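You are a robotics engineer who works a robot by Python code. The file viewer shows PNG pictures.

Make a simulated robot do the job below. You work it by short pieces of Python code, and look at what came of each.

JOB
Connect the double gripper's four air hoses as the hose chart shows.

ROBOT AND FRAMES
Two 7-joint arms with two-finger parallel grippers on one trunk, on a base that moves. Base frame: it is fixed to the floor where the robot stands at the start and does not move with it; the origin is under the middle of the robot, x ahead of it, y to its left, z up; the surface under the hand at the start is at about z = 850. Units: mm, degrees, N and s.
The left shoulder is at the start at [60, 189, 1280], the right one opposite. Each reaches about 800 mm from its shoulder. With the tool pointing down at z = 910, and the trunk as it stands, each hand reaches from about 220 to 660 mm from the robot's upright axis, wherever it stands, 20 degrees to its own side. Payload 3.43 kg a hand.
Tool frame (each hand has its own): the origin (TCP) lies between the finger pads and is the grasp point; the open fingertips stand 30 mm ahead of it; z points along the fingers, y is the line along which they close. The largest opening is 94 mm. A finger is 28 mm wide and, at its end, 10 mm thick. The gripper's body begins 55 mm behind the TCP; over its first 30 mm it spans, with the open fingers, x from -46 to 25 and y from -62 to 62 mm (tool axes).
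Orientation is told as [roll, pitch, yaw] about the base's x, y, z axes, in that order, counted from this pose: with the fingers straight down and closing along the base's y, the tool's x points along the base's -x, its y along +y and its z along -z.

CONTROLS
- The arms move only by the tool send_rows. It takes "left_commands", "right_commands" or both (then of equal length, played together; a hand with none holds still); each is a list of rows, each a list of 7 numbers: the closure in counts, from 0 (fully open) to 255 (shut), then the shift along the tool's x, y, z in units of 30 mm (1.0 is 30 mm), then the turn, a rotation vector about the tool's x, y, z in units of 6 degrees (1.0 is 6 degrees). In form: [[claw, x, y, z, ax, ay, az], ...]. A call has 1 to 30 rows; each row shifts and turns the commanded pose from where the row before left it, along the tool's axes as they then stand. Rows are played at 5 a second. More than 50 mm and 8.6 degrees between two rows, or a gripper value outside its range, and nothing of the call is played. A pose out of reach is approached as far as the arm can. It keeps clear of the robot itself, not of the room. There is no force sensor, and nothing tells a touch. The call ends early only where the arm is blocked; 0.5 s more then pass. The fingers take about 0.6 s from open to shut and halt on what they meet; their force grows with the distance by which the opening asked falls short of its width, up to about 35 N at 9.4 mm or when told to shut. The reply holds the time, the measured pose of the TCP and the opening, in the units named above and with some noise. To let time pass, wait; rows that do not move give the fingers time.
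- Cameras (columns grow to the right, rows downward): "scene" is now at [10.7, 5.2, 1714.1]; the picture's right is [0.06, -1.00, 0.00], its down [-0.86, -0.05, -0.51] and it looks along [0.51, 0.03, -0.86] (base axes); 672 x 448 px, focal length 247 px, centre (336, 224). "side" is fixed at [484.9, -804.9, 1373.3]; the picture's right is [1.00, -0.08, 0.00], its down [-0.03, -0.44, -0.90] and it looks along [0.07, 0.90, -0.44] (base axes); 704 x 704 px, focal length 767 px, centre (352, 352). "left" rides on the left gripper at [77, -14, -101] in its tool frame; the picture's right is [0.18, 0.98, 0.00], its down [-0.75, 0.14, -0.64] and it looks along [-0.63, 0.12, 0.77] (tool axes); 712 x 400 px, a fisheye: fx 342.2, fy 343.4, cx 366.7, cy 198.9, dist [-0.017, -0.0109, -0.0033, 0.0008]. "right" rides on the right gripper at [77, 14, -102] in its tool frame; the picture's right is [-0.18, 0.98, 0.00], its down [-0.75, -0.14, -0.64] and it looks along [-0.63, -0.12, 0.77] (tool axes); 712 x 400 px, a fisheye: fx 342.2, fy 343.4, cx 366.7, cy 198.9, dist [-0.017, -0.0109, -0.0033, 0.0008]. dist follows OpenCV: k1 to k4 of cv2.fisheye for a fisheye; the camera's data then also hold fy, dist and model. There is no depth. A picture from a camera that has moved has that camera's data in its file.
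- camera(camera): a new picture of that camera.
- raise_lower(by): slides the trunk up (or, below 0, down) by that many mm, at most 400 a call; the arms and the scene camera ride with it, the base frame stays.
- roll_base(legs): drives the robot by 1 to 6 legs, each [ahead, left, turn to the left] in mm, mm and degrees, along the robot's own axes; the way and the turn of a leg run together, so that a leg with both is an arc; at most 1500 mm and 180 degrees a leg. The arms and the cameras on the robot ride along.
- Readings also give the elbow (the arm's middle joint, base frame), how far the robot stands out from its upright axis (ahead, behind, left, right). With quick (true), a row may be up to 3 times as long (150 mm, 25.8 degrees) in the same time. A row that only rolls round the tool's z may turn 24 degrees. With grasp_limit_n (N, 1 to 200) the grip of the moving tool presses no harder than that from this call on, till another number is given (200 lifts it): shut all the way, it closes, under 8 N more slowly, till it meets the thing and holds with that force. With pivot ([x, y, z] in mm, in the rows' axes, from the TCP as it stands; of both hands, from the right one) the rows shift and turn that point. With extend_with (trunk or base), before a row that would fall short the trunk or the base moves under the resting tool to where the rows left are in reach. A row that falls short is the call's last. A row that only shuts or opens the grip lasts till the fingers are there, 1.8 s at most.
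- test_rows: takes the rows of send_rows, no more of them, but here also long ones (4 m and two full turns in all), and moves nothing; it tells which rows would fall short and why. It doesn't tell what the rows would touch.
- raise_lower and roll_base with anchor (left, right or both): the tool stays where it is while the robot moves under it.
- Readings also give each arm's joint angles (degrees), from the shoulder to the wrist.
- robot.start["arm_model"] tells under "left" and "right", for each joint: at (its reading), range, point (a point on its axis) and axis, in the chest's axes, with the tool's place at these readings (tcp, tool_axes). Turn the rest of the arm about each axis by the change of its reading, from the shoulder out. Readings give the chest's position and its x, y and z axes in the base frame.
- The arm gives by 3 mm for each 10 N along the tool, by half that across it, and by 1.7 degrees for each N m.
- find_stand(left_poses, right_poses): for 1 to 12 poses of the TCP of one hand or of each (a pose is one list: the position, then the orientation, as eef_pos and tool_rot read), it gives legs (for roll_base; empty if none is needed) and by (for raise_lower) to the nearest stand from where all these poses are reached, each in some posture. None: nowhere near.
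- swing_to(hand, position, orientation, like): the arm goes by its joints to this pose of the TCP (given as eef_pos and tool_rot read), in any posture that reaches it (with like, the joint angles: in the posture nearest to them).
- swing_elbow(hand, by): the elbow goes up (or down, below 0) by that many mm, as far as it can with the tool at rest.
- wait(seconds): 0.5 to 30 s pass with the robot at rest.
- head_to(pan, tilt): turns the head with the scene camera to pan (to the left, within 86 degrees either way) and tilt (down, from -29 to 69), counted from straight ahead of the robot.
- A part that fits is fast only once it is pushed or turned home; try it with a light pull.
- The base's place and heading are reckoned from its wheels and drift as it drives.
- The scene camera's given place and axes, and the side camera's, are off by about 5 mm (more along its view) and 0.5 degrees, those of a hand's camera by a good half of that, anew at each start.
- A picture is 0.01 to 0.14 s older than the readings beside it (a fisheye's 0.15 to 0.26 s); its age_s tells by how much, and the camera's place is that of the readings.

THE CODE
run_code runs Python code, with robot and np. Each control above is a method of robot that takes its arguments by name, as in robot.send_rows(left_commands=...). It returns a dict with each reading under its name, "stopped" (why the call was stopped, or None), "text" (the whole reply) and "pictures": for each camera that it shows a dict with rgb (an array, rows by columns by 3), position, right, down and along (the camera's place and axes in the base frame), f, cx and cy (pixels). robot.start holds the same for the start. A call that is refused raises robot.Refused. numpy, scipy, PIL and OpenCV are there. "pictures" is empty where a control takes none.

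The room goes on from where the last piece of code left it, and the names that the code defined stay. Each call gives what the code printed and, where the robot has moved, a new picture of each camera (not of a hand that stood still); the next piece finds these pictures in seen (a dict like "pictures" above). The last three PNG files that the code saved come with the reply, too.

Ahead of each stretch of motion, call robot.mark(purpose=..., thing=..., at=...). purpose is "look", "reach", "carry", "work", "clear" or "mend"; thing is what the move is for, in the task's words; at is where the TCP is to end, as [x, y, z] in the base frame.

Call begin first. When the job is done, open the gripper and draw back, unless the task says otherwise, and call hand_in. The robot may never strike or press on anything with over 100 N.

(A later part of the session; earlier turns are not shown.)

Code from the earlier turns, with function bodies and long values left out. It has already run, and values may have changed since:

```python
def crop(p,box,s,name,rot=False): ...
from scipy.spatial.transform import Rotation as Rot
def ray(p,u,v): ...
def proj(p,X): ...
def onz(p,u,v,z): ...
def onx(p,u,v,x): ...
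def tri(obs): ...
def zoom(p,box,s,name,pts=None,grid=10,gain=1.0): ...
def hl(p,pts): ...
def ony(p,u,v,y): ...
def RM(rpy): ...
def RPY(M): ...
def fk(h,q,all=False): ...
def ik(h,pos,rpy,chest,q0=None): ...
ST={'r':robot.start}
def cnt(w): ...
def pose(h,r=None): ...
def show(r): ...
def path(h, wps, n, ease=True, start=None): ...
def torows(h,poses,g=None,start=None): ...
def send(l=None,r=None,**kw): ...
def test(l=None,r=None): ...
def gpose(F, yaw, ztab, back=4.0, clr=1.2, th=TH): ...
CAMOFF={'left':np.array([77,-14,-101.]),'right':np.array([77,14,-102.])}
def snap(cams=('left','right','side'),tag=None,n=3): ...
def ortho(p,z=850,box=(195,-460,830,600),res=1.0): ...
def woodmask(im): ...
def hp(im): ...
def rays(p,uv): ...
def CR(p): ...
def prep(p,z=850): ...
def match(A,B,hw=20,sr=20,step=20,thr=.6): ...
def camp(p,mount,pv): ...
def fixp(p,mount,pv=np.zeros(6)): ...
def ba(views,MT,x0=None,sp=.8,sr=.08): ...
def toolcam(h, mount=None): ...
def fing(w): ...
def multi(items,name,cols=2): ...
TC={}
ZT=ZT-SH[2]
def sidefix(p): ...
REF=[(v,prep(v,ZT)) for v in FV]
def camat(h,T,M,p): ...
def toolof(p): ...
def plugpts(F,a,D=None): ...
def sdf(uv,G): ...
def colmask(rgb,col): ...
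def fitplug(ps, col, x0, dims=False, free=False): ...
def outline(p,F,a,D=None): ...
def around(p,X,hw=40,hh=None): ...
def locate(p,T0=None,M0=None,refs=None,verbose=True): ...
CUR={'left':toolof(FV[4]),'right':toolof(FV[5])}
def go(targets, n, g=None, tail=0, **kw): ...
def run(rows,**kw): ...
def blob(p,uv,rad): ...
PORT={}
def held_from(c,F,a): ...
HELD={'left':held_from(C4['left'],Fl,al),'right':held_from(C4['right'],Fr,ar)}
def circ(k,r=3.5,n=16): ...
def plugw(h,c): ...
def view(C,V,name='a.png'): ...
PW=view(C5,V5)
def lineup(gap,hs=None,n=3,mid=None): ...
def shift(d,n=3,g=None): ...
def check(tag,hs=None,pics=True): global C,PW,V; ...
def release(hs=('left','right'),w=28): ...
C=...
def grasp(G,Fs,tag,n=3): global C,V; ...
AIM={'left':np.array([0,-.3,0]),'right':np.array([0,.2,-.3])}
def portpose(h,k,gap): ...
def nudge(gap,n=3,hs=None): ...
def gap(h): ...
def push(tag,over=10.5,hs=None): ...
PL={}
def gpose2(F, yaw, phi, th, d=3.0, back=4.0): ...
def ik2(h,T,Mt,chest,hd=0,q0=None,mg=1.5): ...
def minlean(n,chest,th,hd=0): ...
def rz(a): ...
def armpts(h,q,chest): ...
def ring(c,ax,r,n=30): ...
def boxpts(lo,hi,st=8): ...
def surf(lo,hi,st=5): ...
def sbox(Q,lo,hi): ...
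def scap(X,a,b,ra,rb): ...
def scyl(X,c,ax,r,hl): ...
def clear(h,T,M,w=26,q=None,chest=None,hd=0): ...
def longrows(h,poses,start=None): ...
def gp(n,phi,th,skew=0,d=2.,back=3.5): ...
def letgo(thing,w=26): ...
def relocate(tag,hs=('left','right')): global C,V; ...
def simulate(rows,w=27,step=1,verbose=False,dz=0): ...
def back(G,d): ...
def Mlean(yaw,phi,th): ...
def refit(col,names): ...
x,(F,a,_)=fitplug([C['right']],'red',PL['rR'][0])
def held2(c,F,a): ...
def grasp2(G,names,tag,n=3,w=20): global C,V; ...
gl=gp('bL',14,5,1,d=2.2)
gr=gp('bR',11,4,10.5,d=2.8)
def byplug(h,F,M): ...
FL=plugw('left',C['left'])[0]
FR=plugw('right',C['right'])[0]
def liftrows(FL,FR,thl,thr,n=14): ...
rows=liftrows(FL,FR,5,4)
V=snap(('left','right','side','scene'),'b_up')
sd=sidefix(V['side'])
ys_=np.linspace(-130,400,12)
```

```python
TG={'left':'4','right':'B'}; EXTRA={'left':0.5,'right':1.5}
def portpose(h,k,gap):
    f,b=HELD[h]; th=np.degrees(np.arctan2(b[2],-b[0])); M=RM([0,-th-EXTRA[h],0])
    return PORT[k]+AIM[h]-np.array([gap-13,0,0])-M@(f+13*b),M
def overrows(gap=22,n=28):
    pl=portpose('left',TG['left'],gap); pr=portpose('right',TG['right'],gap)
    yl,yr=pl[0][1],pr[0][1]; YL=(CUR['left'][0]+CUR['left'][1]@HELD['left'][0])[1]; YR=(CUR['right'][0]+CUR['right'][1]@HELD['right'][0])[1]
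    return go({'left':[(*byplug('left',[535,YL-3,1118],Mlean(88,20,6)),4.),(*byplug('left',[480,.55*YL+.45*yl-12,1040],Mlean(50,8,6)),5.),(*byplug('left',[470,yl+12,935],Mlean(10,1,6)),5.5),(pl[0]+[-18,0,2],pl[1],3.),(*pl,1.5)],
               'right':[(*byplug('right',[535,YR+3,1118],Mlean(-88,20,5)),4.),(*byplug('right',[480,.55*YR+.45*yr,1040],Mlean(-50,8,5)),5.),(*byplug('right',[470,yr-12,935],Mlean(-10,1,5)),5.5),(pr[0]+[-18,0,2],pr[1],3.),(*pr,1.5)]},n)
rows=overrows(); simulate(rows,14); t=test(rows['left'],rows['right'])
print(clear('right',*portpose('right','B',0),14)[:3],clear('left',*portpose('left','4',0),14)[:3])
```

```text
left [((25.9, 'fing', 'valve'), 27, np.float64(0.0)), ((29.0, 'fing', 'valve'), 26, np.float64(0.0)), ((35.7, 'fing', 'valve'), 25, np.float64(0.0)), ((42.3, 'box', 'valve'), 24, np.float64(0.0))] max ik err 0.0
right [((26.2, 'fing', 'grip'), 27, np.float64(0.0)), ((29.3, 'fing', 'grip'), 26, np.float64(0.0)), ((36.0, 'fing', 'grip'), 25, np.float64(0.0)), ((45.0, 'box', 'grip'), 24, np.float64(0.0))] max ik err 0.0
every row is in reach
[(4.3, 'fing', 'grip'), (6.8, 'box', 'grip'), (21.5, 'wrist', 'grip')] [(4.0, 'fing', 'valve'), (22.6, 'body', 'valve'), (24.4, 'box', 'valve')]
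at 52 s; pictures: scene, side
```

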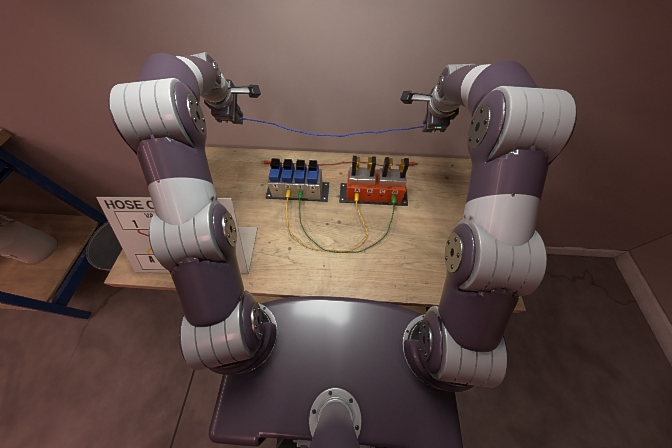

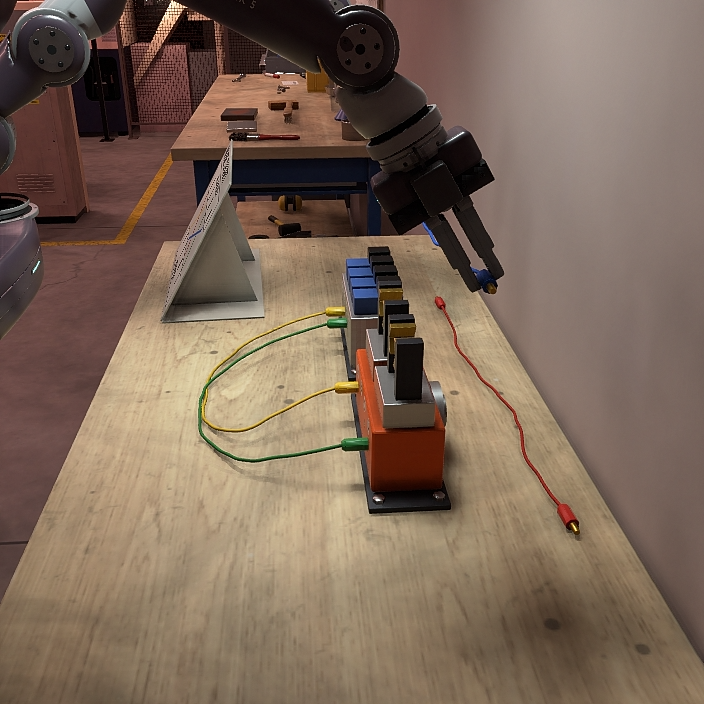

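```python
run(rows); PRI=[2.5,.15]; check('b_port')
```

```text
t 58.7 stopped None chest [3.8, 81.0, 1184.3] [4.7, 80.5, -0.0]
  left [521.8, 200.3, 929.2] [-0.5, -5.6, 0.6] 12.8 [-8.7, 50.5, 4.5, 93.6, -1.1, 25.7, 10.2]
  right [519.7, 2.4, 923.4] [0.1, -5.4, -0.4] 12.8 [-14.2, 47.8, 13.4, 85.8, -3.0, 27.7, 17.3]
left n 987 res 0.1209156626216403 tool [518.69 200.01 931.75] [-0.45 -5.71  0.54] corr [-0.36  0.65  1.76  0.06 -0.11 -0.06]
right n 1417 res 0.1271358386254349 tool [516.75   1.69 923.73] [-0.04 -5.4  -0.47] corr [-2.04  0.05  1.2  -0.14 -0.   -0.08]
left 4 gap 19.58 tip off y,z [-1.78  2.21] axis [57.3  0.5  0.4]
right B gap 21.63 tip off y,z [ 0.77 -2.98] axis [57.27 -0.47  1.69]
at 59 s; pictures: scene, right, left, side, a.png
```

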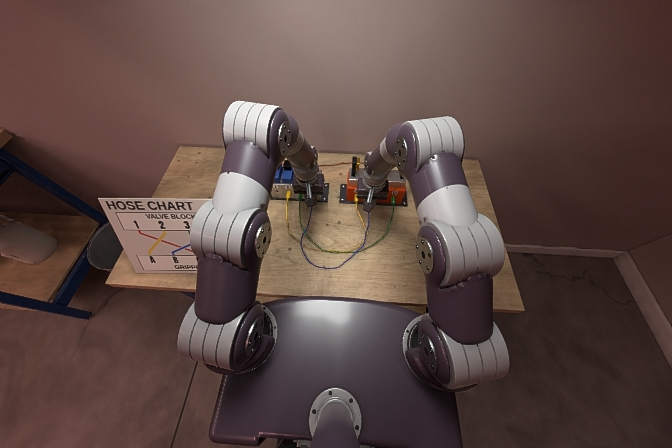

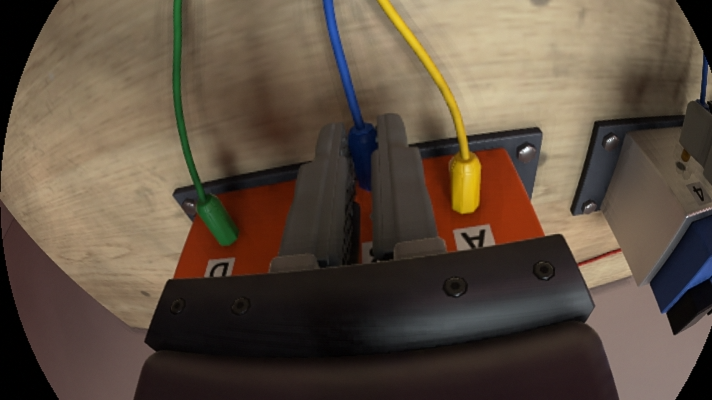

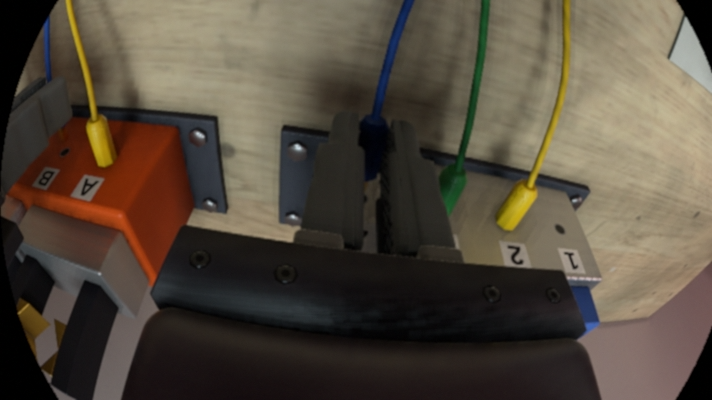

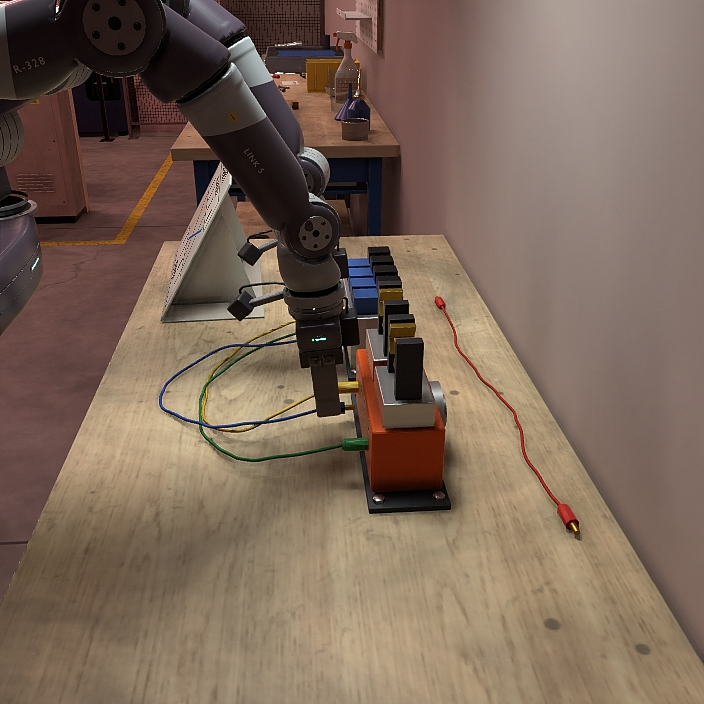

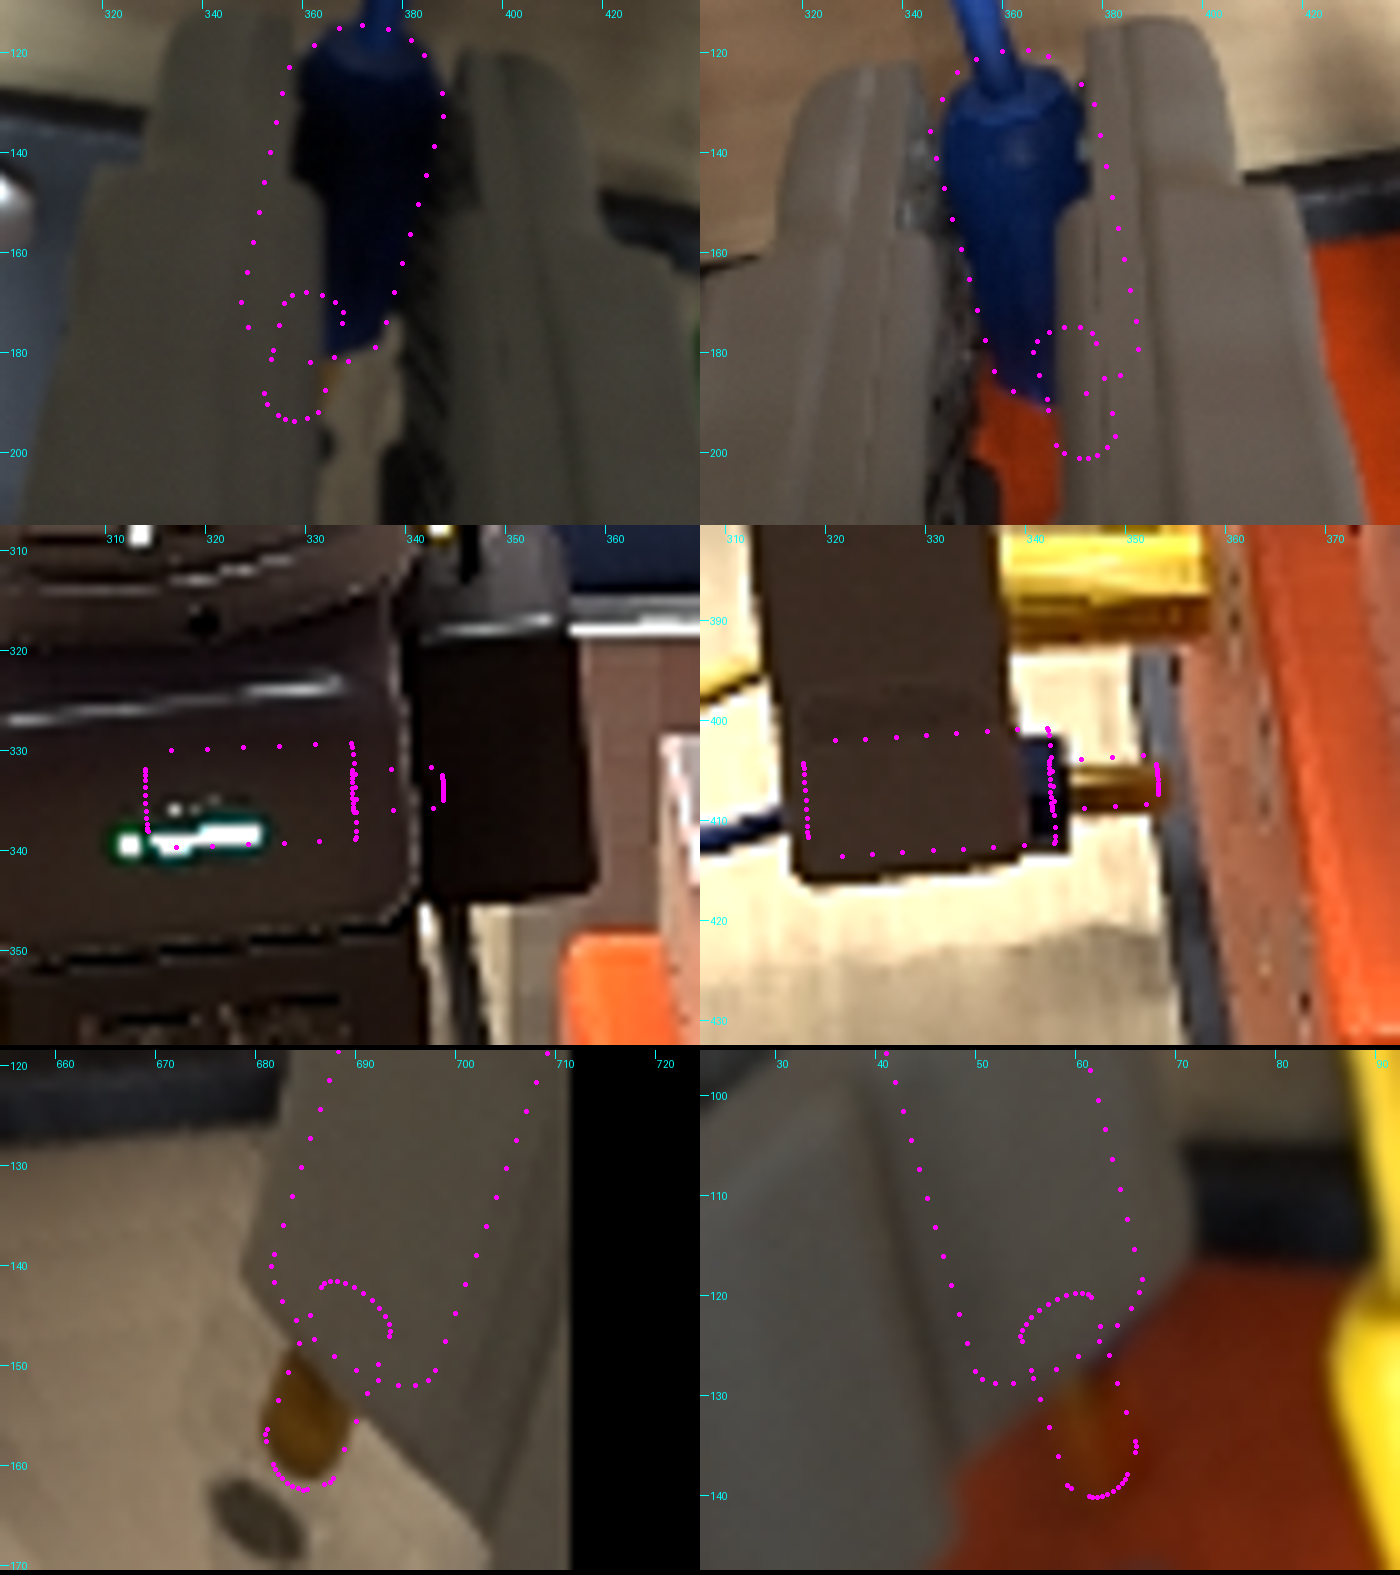

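```python
sd=sidefix(V['side'])
def sidepin(sd,F,a,ds=(3,4,5,6,7)):
    g=np.asarray(sd['rgb'],float)[...,2]; out=[]
    for d in ds:
        u,v=proj(sd,F+d*a); col=g[int(v)-6:int(v)+8,int(round(u))]; vs=np.arange(int(v)-6,int(v)+8)
        bg=np.median(np.r_[col[:3],col[-3:]]); w=np.clip((bg-col)/(bg-col.min())*1.5,0,1); w[w<.25]=0
        idx=np.nonzero(w)[0]; top=vs[idx[0]]+.5-w[idx[0]]; bot=vs[idx[-1]]-.5+w[idx[-1]]
        out.append(((top+bot)/2-v,bot-top))
    return np.array(out)
print(sidepin(sd,*PW['right'],ds=(4,5,6,7,8)))
for tag in ('y_port','g_port'):
    pass
def cand(h,dx,dz,dp):
    f,b=HELD[h]; b2=Rot.from_rotvec([0,np.radians(dp),0]).apply(b); return f+np.array([-dx,0,dz]),b2
its=[]
for h,o,cs in (('right','left',(1.6,1.0,1.5)),('left','right',(-0.3,0.5,0))):
    f,b=cand(h,*cs); T,M=CUR[h]; Fw,aw=T+M@f,M@b; print(h,f,b,aw*57.3)
    its+=[(V[h],(335,110,405,205),6,dict(gain=1.8,grid=20,pts=outline(TC[h],f,b)[::2])),(sd,around(sd,Fw,17,17),14,dict(gain=1.2,pts=outline(sd,Fw,aw)[::2])),(C[o],around(C[o],Fw+6*aw,17,17),14,dict(gain=2.2,pts=outline(C[o],Fw,aw)[::2]))]
multi(its,'a.png',3)
```

```text
[[0.82 5.41]
 [0.92 5.51]
 [0.71 5.  ]
 [0.76 5.  ]
 [0.81 5.  ]]
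right [-19.56   0.    30.06] [-1.   -0.    0.09] [57.3  -0.47  0.19]
left [-17.16  -0.    32.05] [-1.   -0.    0.09] [57.3  0.5  0.4]
at 59 s; pictures: a.png
```

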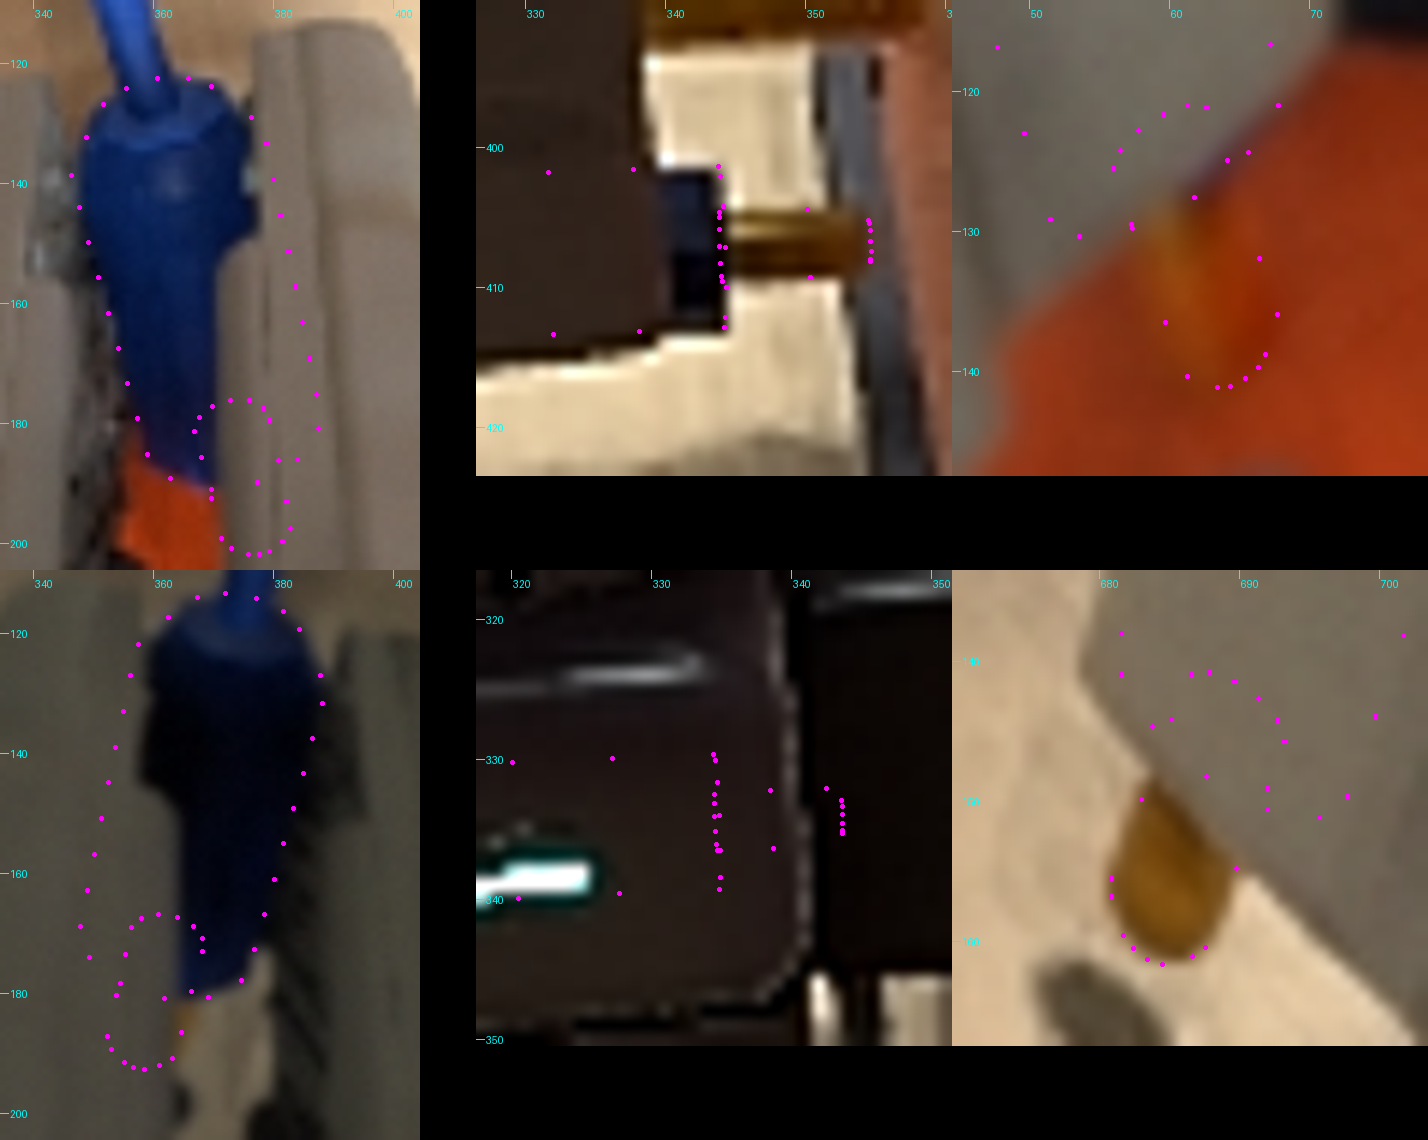

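```python
HELD['right']=cand('right',1.7,.85,1.2); HELD['left']=cand('left',-.3,.5,0)
PW={h:plugw(h,C[h]) for h in TG}
robot.mark(purpose='work',thing='push blue plugs into ports 4 and B',at=portpose('left','4',0)[0].tolist())
nudge(15); check('b14',pics=False)
```

```text
t 59.6 stopped None chest [3.8, 81.0, 1184.3] [4.7, 80.5, -0.0]
  left [526.1, 205.2, 927.2] [-0.4, -5.7, 0.6] 12.8 [-8.3, 51.3, 4.3, 92.5, -1.0, 26.1, 9.8]
  right [524.3, 1.9, 929.3] [-0.1, -5.3, -0.4] 12.8 [-14.0, 48.0, 12.7, 84.8, -2.8, 29.3, 17.0]
left n 952 res 0.12519611745516415 tool [522.44 202.5  929.39] [-0.47 -5.64  0.57] corr [-0.72 -2.09  0.52 -0.07  0.06 -0.03]
right n 1426 res 0.12772498600351634 tool [521.2    1.03 928.65] [-0.02 -5.38 -0.5 ] corr [-1.17 -0.13 -0.38  0.08 -0.08 -0.09]
left 4 gap 16.11 tip off y,z [ 0.71 -0.72] axis [57.3   0.53  0.33]
right B gap 15.42 tip off y,z [0.09 0.97] axis [57.3  -0.5   0.46]
at 60 s; pictures: scene, right, left, side
```

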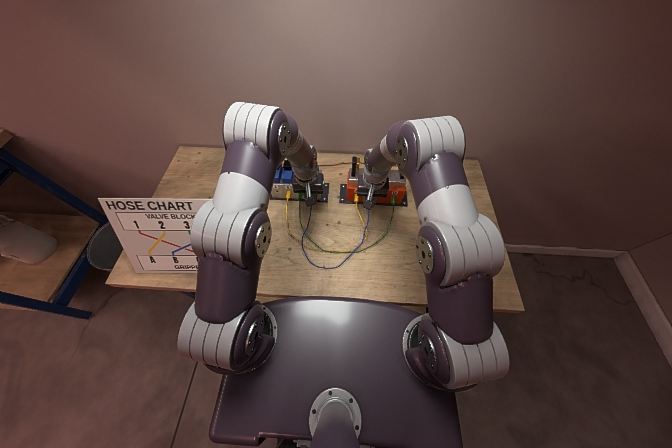

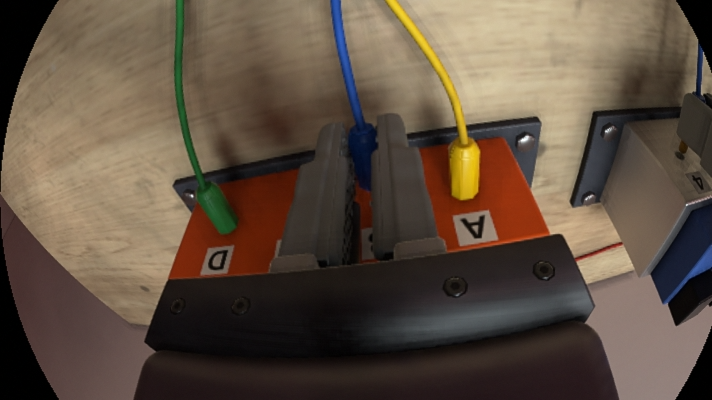

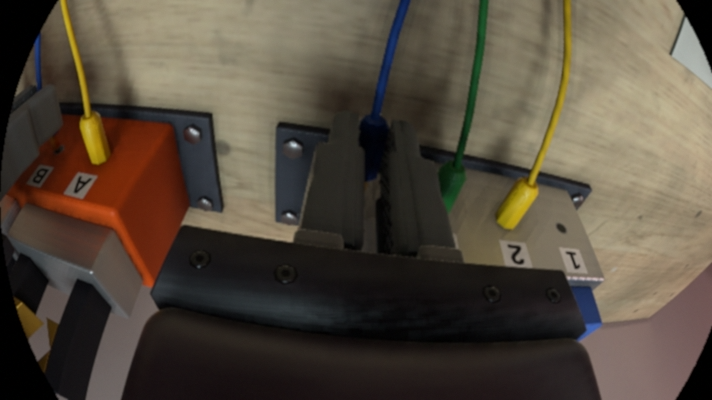

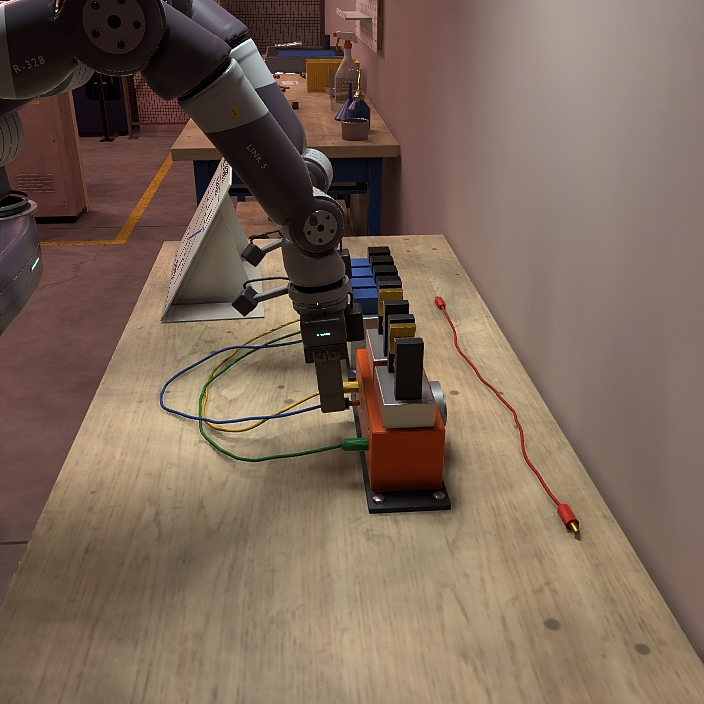

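```python
def nudge(gap,n=3,hs=None):
    t={}
    for h in hs or TG:
        F,a=PW[h]; e=PORT[TG[h]]+AIM[h]-(F+13*a); g0=PORT[TG[h]][0]-F[0]; dx=g0-gap; T,M=CUR[h]
        d1=min(dx*.4,max(g0-14.5,.3))
        t[h]=[(T+[d1,e[1],e[2]],M,.6),(T+[dx,e[1],e[2]],M,1.4)]
    return run(go(t,n))
LAG=push('b'); print(LAG)
```

```text
t 60.7 stopped None chest [1.7, 79.7, 1184.1] [4.6, 80.5, -0.0]
  left [532.3, 202.6, 928.9] [-0.5, -5.3, 0.5] 12.8 [-8.2, 53.0, 3.5, 89.7, -0.7, 28.5, 9.3]
  right [531.1, 2.3, 926.7] [0.1, -5.1, -0.4] 12.8 [-13.6, 50.0, 11.8, 82.2, -2.3, 31.1, 15.9]
left n 864 res 0.12290945291407905 tool [529.98 201.33 929.41] [-0.46 -5.46  0.51] corr [ 0.98  0.39 -1.42  0.04 -0.16  0.02]
right n 1363 res 0.13905995362355755 tool [528.54   1.06 927.62] [-0.02 -5.04 -0.41] corr [-0.05 -0.44  1.38 -0.12  0.06 -0.02]
left 4 gap 8.66 tip off y,z [-0.49 -0.8 ] axis [57.3   0.47  0.15]
right B gap 8.25 tip off y,z [ 0.17 -0.27] axis [57.3  -0.41  0.12]
t 62.0 stopped None chest [-3.2, 80.1, 1183.7] [4.5, 80.5, -0.0]
  left [542.2, 203.1, 928.8] [-0.4, -4.5, 0.2] 12.8 [-7.9, 55.7, 2.2, 85.4, -0.3, 32.4, 8.4]
  right [539.9, 0.9, 928.7] [0.0, -4.1, -0.1] 12.8 [-13.1, 52.9, 10.2, 78.2, -1.6, 34.8, 14.5]
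left n 755 res 0.1239360790468122 tool [540.   201.73 929.91] [-0.48 -4.57  0.18] corr [ 0.61  0.09 -0.11 -0.08 -0.07 -0.03]
right n 1284 res 0.13356330942689112 tool [537.98   0.74 928.1 ] [ 0.04 -4.24 -0.01] corr [ 0.62  0.86 -0.83  0.04 -0.14  0.1 ]
left 4 gap -0.88 tip off y,z [-0.3  -0.81] axis [57.3   0.13 -0.74]
right B gap -0.8 tip off y,z [ 0.14 -0.28] axis [57.3  -0.   -0.67]
{'left': np.float64(9.62195218260922), 'right': np.float64(9.697204260244689)}
at 62 s; pictures: scene, right, left, side, a.png
```

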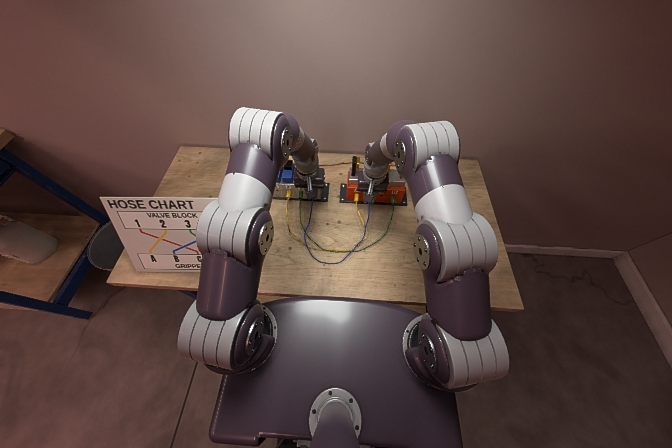

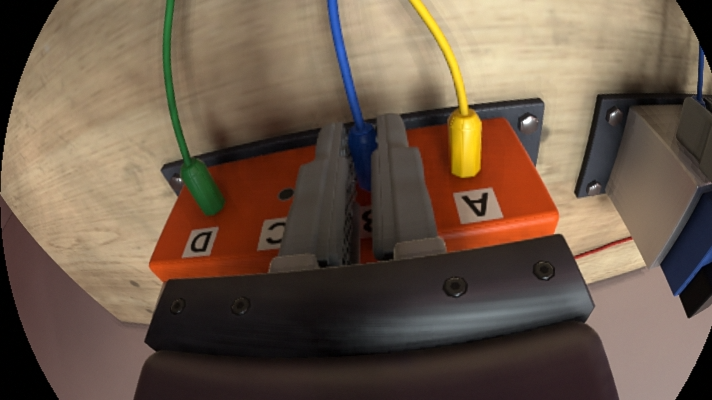

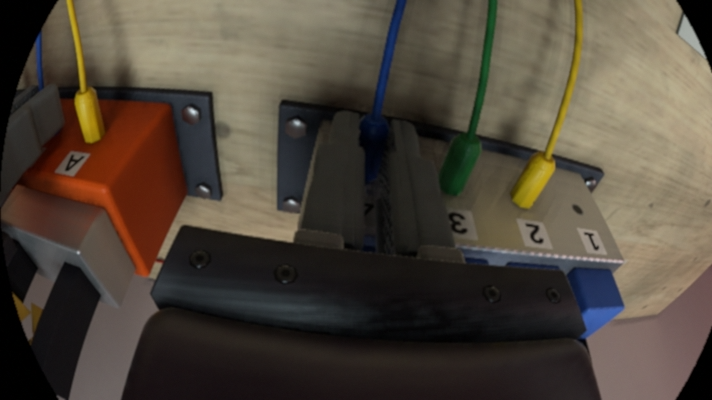

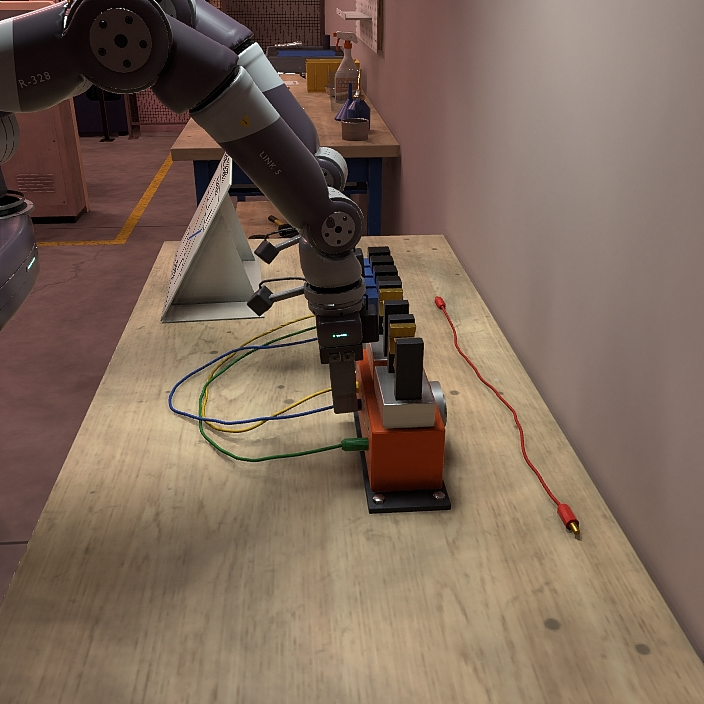

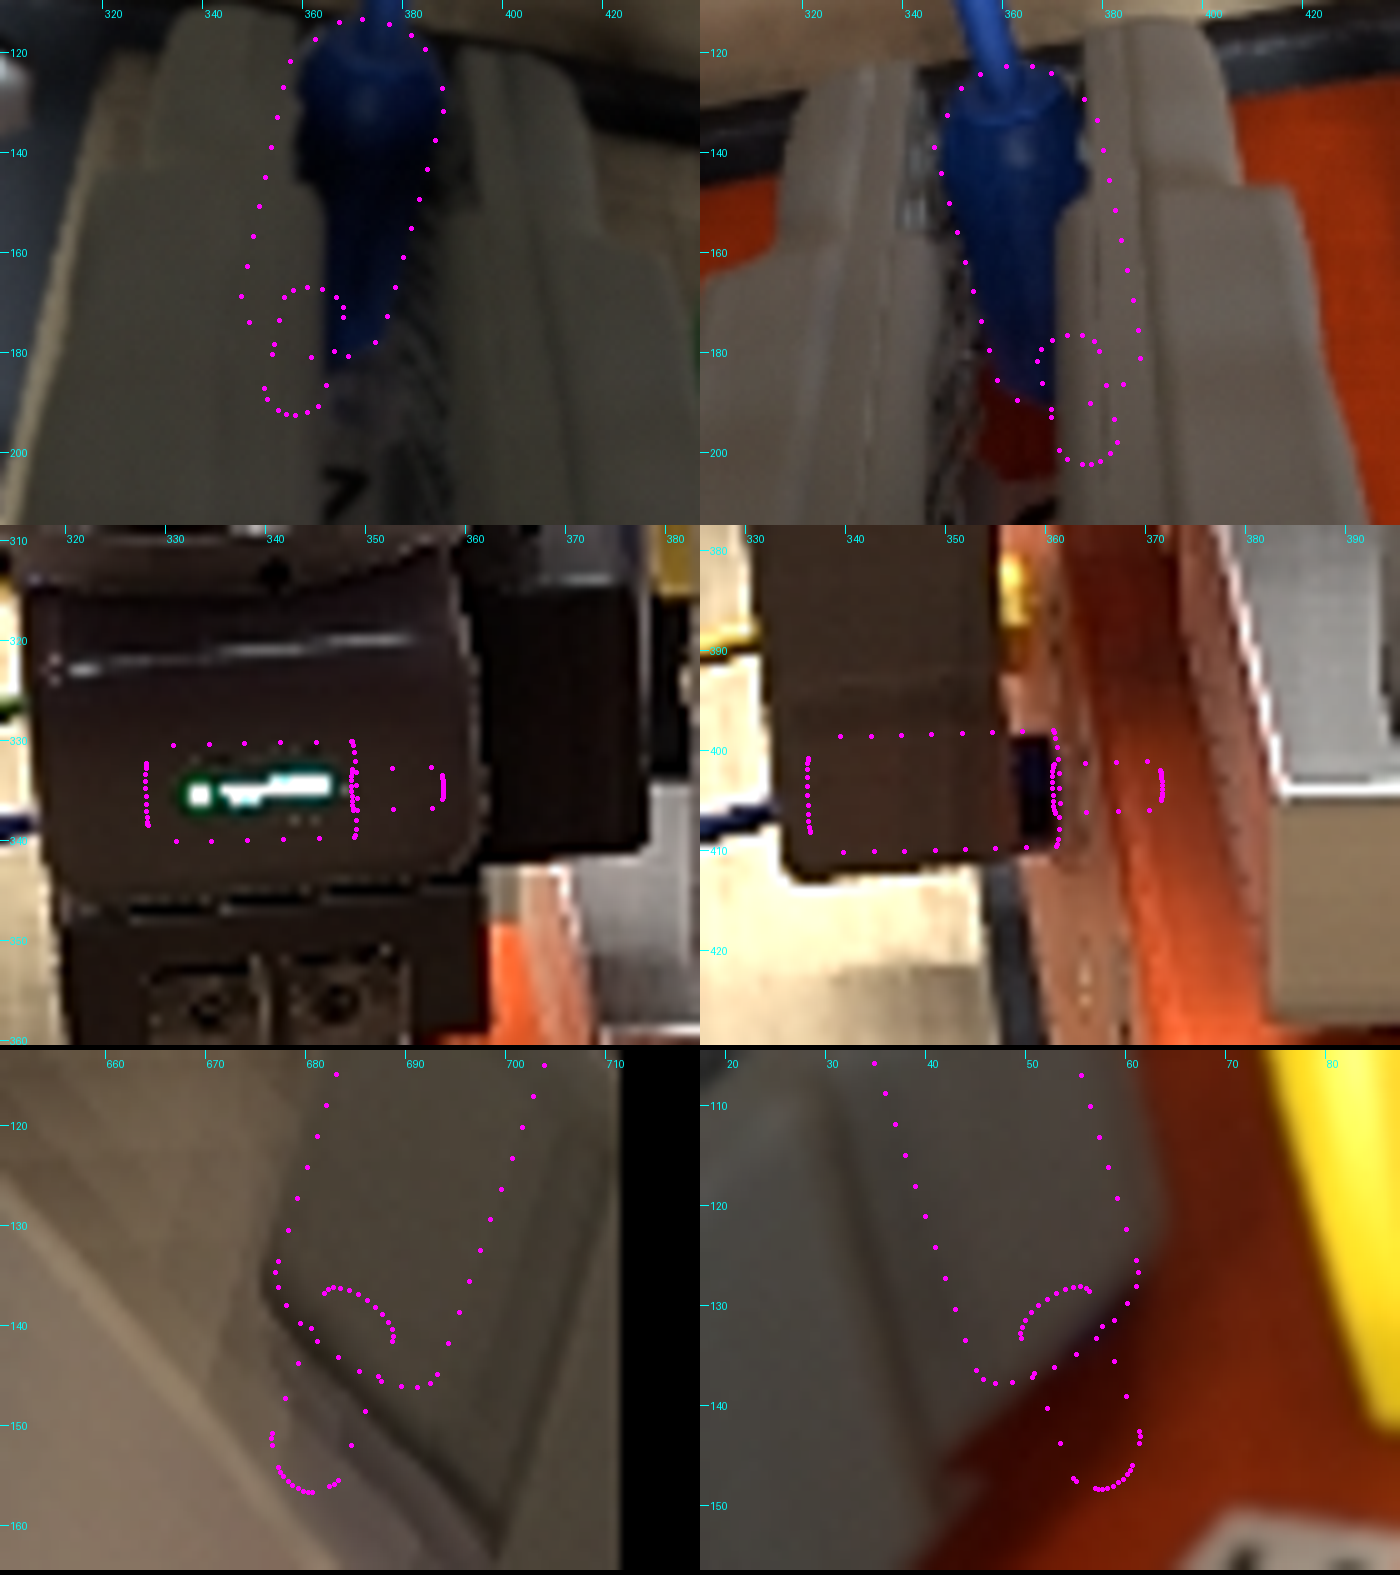

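```python
shift({h:[-(LAG[h]+2.5),0,0] for h in TG},4); check('bpull',pics=False)
ch=np.array(ST['r']['chest position'])
for z in (1184,1165,1150):
    c2=np.array([3,80,z]); print(z,minlean('rL',c2,2),minlean('rR',c2,0))
    for n,ph,th in (('rL',27.5,2),('rR',32.5,0)):
        h='left' if n[1]=='L' else 'right'; T,M=gp(n,ph,th,0,d=-1,back=2); q,e=ik2(h,T,M,c2); print('  ',n,round(e,1),clear(h,T,M,20,q,c2)[:4])
```

```text
t 62.9 stopped None chest [3.2, 79.6, 1182.7] [5.2, 80.5, -0.0]
  left [541.6, 202.1, 928.5] [-0.4, -5.5, 0.4] 12.8 [-8.1, 53.6, 3.2, 88.3, -0.9, 29.2, 9.2]
  right [539.7, 1.2, 928.0] [0.0, -5.4, -0.2] 12.8 [-13.5, 50.6, 11.5, 81.1, -2.4, 31.5, 15.7]
left n 759 res 0.1205468116975619 tool [539.67 201.61 929.63] [-0.3  -5.16  0.34] corr [ 0.58  0.93 -0.03  0.1   0.34 -0.05]
right n 1304 res 0.14401962475531752 tool [537.56   0.84 927.89] [-0.11 -4.89 -0.16] corr [ 0.09  0.23  0.08 -0.11  0.51  0.03]
left 4 gap -0.87 tip off y,z [-0.21 -0.75] axis [57.3   0.32 -0.15]
right B gap -0.7 tip off y,z [ 0.07 -0.09] axis [57.3  -0.17 -0.02]
1184 27.0 32.9
   rL 0.0 [(19.6, 'body', 'valve'), (23.5, 'wrist', 'valve'), (26.5, 'elbow', 'chart'), (29.6, 'cam', 'valve')]
   rR 0.0 [(32.9, 'wrist', 'grip'), (35.8, 'body', 'grip'), (37.6, 'fore', 'grip'), (46.4, 'fing', 'wall')]
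1165 25.9 31.7
   rL 0.0 [(19.6, 'body', 'valve'), (23.5, 'wrist', 'valve'), (29.2, 'elbow', 'chart'), (29.6, 'cam', 'valve')]
   rR 0.0 [(32.9, 'wrist', 'grip'), (35.8, 'body', 'grip'), (37.9, 'fore', 'grip'), (46.4, 'fing', 'wall')]
1150 25.1 30.5
   rL 0.0 [(19.6, 'body', 'valve'), (23.5, 'wrist', 'valve'), (29.2, 'elbow', 'chart'), (29.6, 'cam', 'valve')]
   rR 0.0 [(32.9, 'wrist', 'grip'), (35.8, 'body', 'grip'), (38.0, 'fore', 'grip'), (46.4, 'fing', 'wall')]
at 63 s; pictures: scene, side
```

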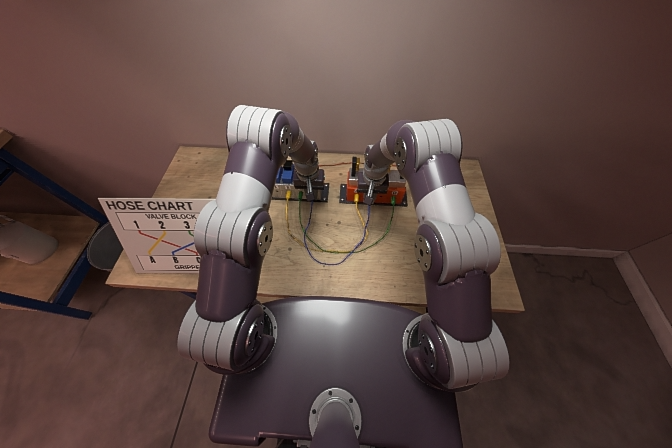

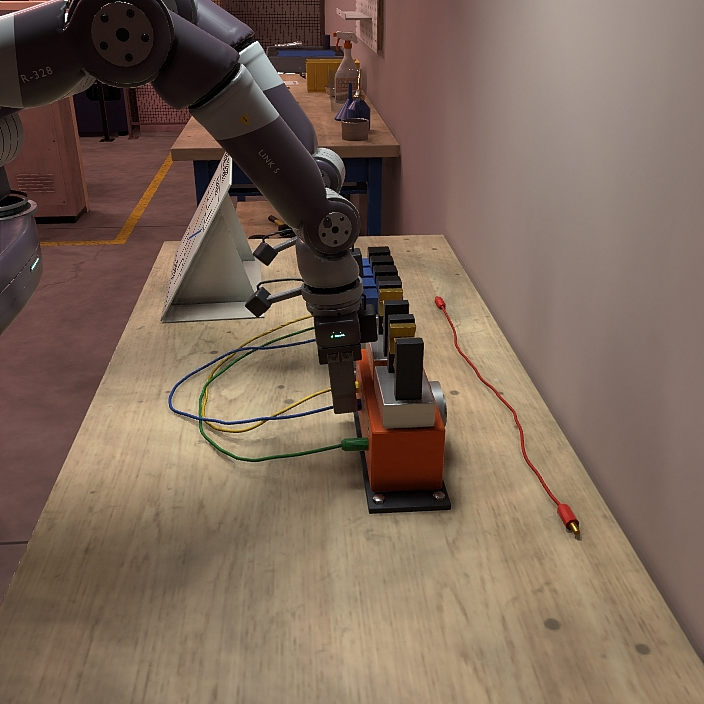

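```python
letgo('blue hose')
gl=gp('rL',27,2,0,d=-.5,back=2); gr=gp('rR',32,0,0,d=-1.5,back=2)
up=np.array([0,0,30.])
rows=go({'left':[([520,250,1030],Mlean(15,2,10),3.),([555,350,1050],Mlean(50,14,9),4.5),([640,412,1010],Mlean(88,25,4),5.),(back(gl,45)[0]+up,gl[1],3.),(back(gl,14)[0]+up,gl[1],2.)],
         'right':[([515,-120,995],Mlean(-18,2,8),3.5),([565,-228,1000],Mlean(-52,14,7),4.),([665,-205,990],Mlean(-86,29,2),5.),(back(gr,45)[0]+up,gr[1],3.),(back(gr,14)[0]+up,gr[1],2.)]},24,cnt(26))
simulate(rows); t=test(rows['left'],rows['right'])
```

```text
t 64.2 stopped None chest [2.4, 80.0, 1184.8] [4.7, 80.5, -0.0]
  left [525.8, 201.7, 969.3] [-0.4, -5.6, 0.4] 25.9 [-8.5, 46.3, 3.1, 93.5, -0.9, 31.3, 9.6]
  right [526.2, 1.6, 968.2] [0.0, -5.5, -0.2] 25.9 [-13.9, 43.5, 11.4, 86.0, -2.4, 33.7, 16.0]
left [((18.9, 'fing', 'valve'), 0, np.float64(0.0)), ((21.7, 'fing', 'valve'), 1, np.float64(0.0)), ((23.6, 'fing', 'valve'), 2, np.float64(0.0)), ((27.0, 'body', 'valve'), 21, np.float64(0.0))] max ik err 0.0
right [((20.6, 'fing', 'grip'), 0, np.float64(0.0)), ((23.7, 'fing', 'grip'), 1, np.float64(0.0)), ((28.3, 'fing', 'grip'), 2, np.float64(0.0)), ((30.5, 'fing', 'grip'), 5, np.float64(0.0))] max ik err 0.0
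every row is in reach
at 64 s; pictures: scene, right, left, side
```

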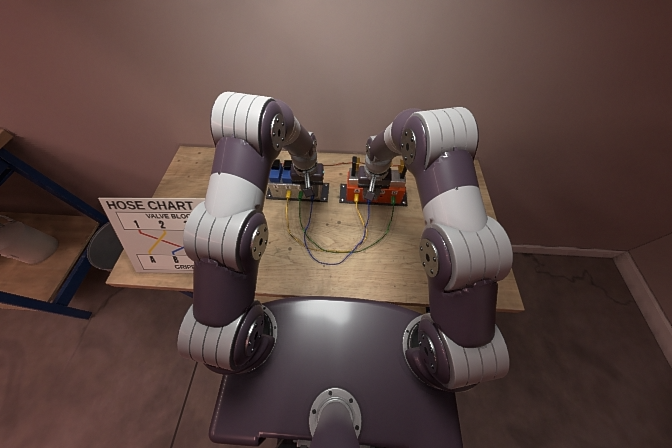

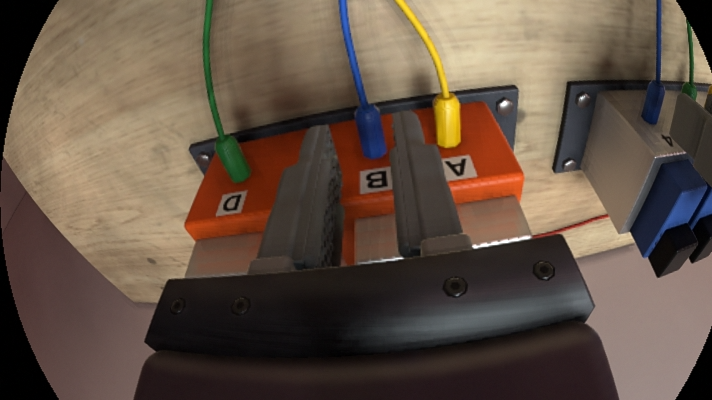

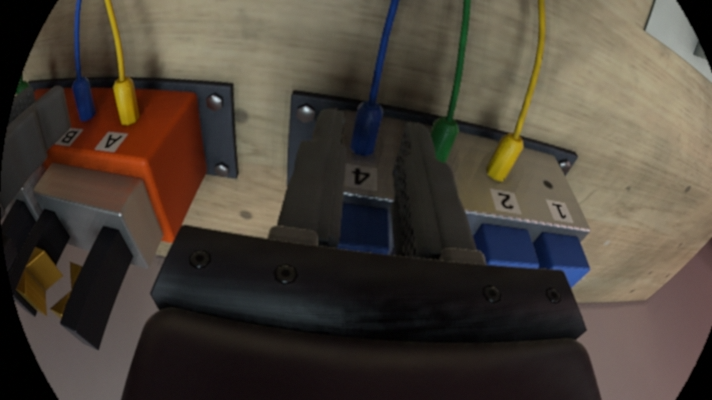

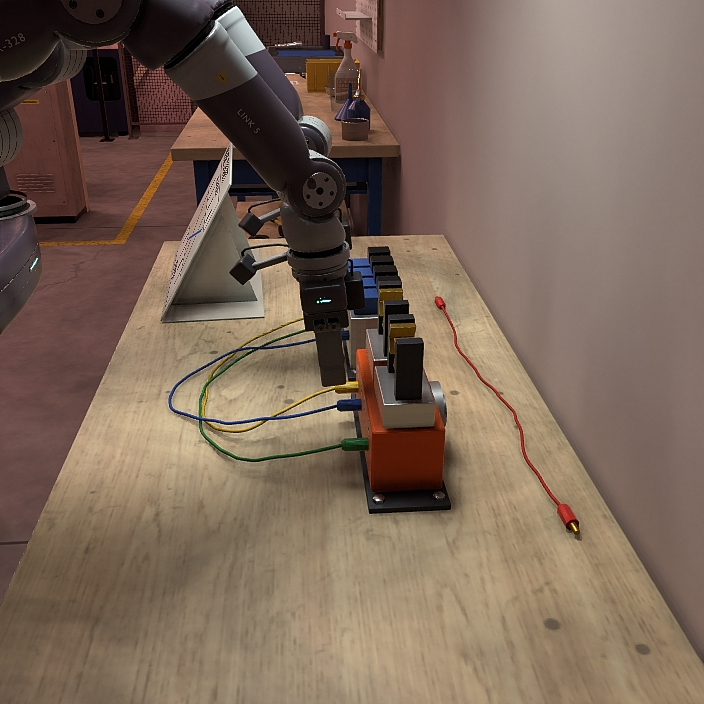

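```python
robot.mark(purpose='reach',thing='red hose plugs',at=gl[0].tolist())
run(rows); relocate('r_high')
ch=np.array(ST['r']['chest position'])
for h in CUR:
    q=np.array(ST['r'][h+'_joint angles']); print(h,clear(h,*CUR[h],26,q,ch)[:3],'after sinking',clear(h,CUR[h][0]-up,CUR[h][1],26,q,ch-up)[:4])
refit('red',{'left':'rL','right':'rR'})
```

```text
t 70.0 stopped None chest [3.7, 80.5, 1184.3] [4.7, 80.5, -0.0]
  left [715.6, 408.8, 927.0] [-27.2, -1.7, 93.5] 25.9 [12.9, 82.1, -6.7, 43.5, 5.0, 33.8, 76.8]
  right [742.1, -176.1, 925.3] [32.4, -0.2, -87.7] 25.9 [7.2, 81.3, -2.3, 40.5, 10.4, 28.6, 72.7]
left n 353 res 0.1491212618460575 tool [713.57 407.34 927.53] [-27.22  -1.8   93.53] corr [ 0.18 -0.51 -0.62  0.1  -0.01  0.03]
right n 299 res 0.12120580915024091 tool [ 738.39 -175.58  925.62] [ 32.39  -0.27 -87.63] corr [-1.52  0.99  0.47 -0.07  0.    0.07]
left [(27.1, 'body', 'valve'), (38.9, 'wrist', 'valve'), (44.3, 'fing', 'valve')] after sinking [(19.5, 'body', 'valve'), (24.0, 'wrist', 'valve'), (29.4, 'cam', 'valve'), (37.6, 'fing', 'valve')]
right [(43.9, 'body', 'grip'), (46.4, 'wrist', 'grip'), (51.7, 'fing', 'wall')] after sinking [(35.3, 'wrist', 'grip'), (35.6, 'body', 'grip'), (46.3, 'fore', 'grip'), (48.5, 'cam', 'grip')]
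rL [732.82 426.43  92.9 ] -> [733.   426.4   92.26]
rR [ 763.38 -190.68  -87.67] -> [ 764.06 -190.95  -86.08]
at 70 s; pictures: scene, right, left, side, a.png
```

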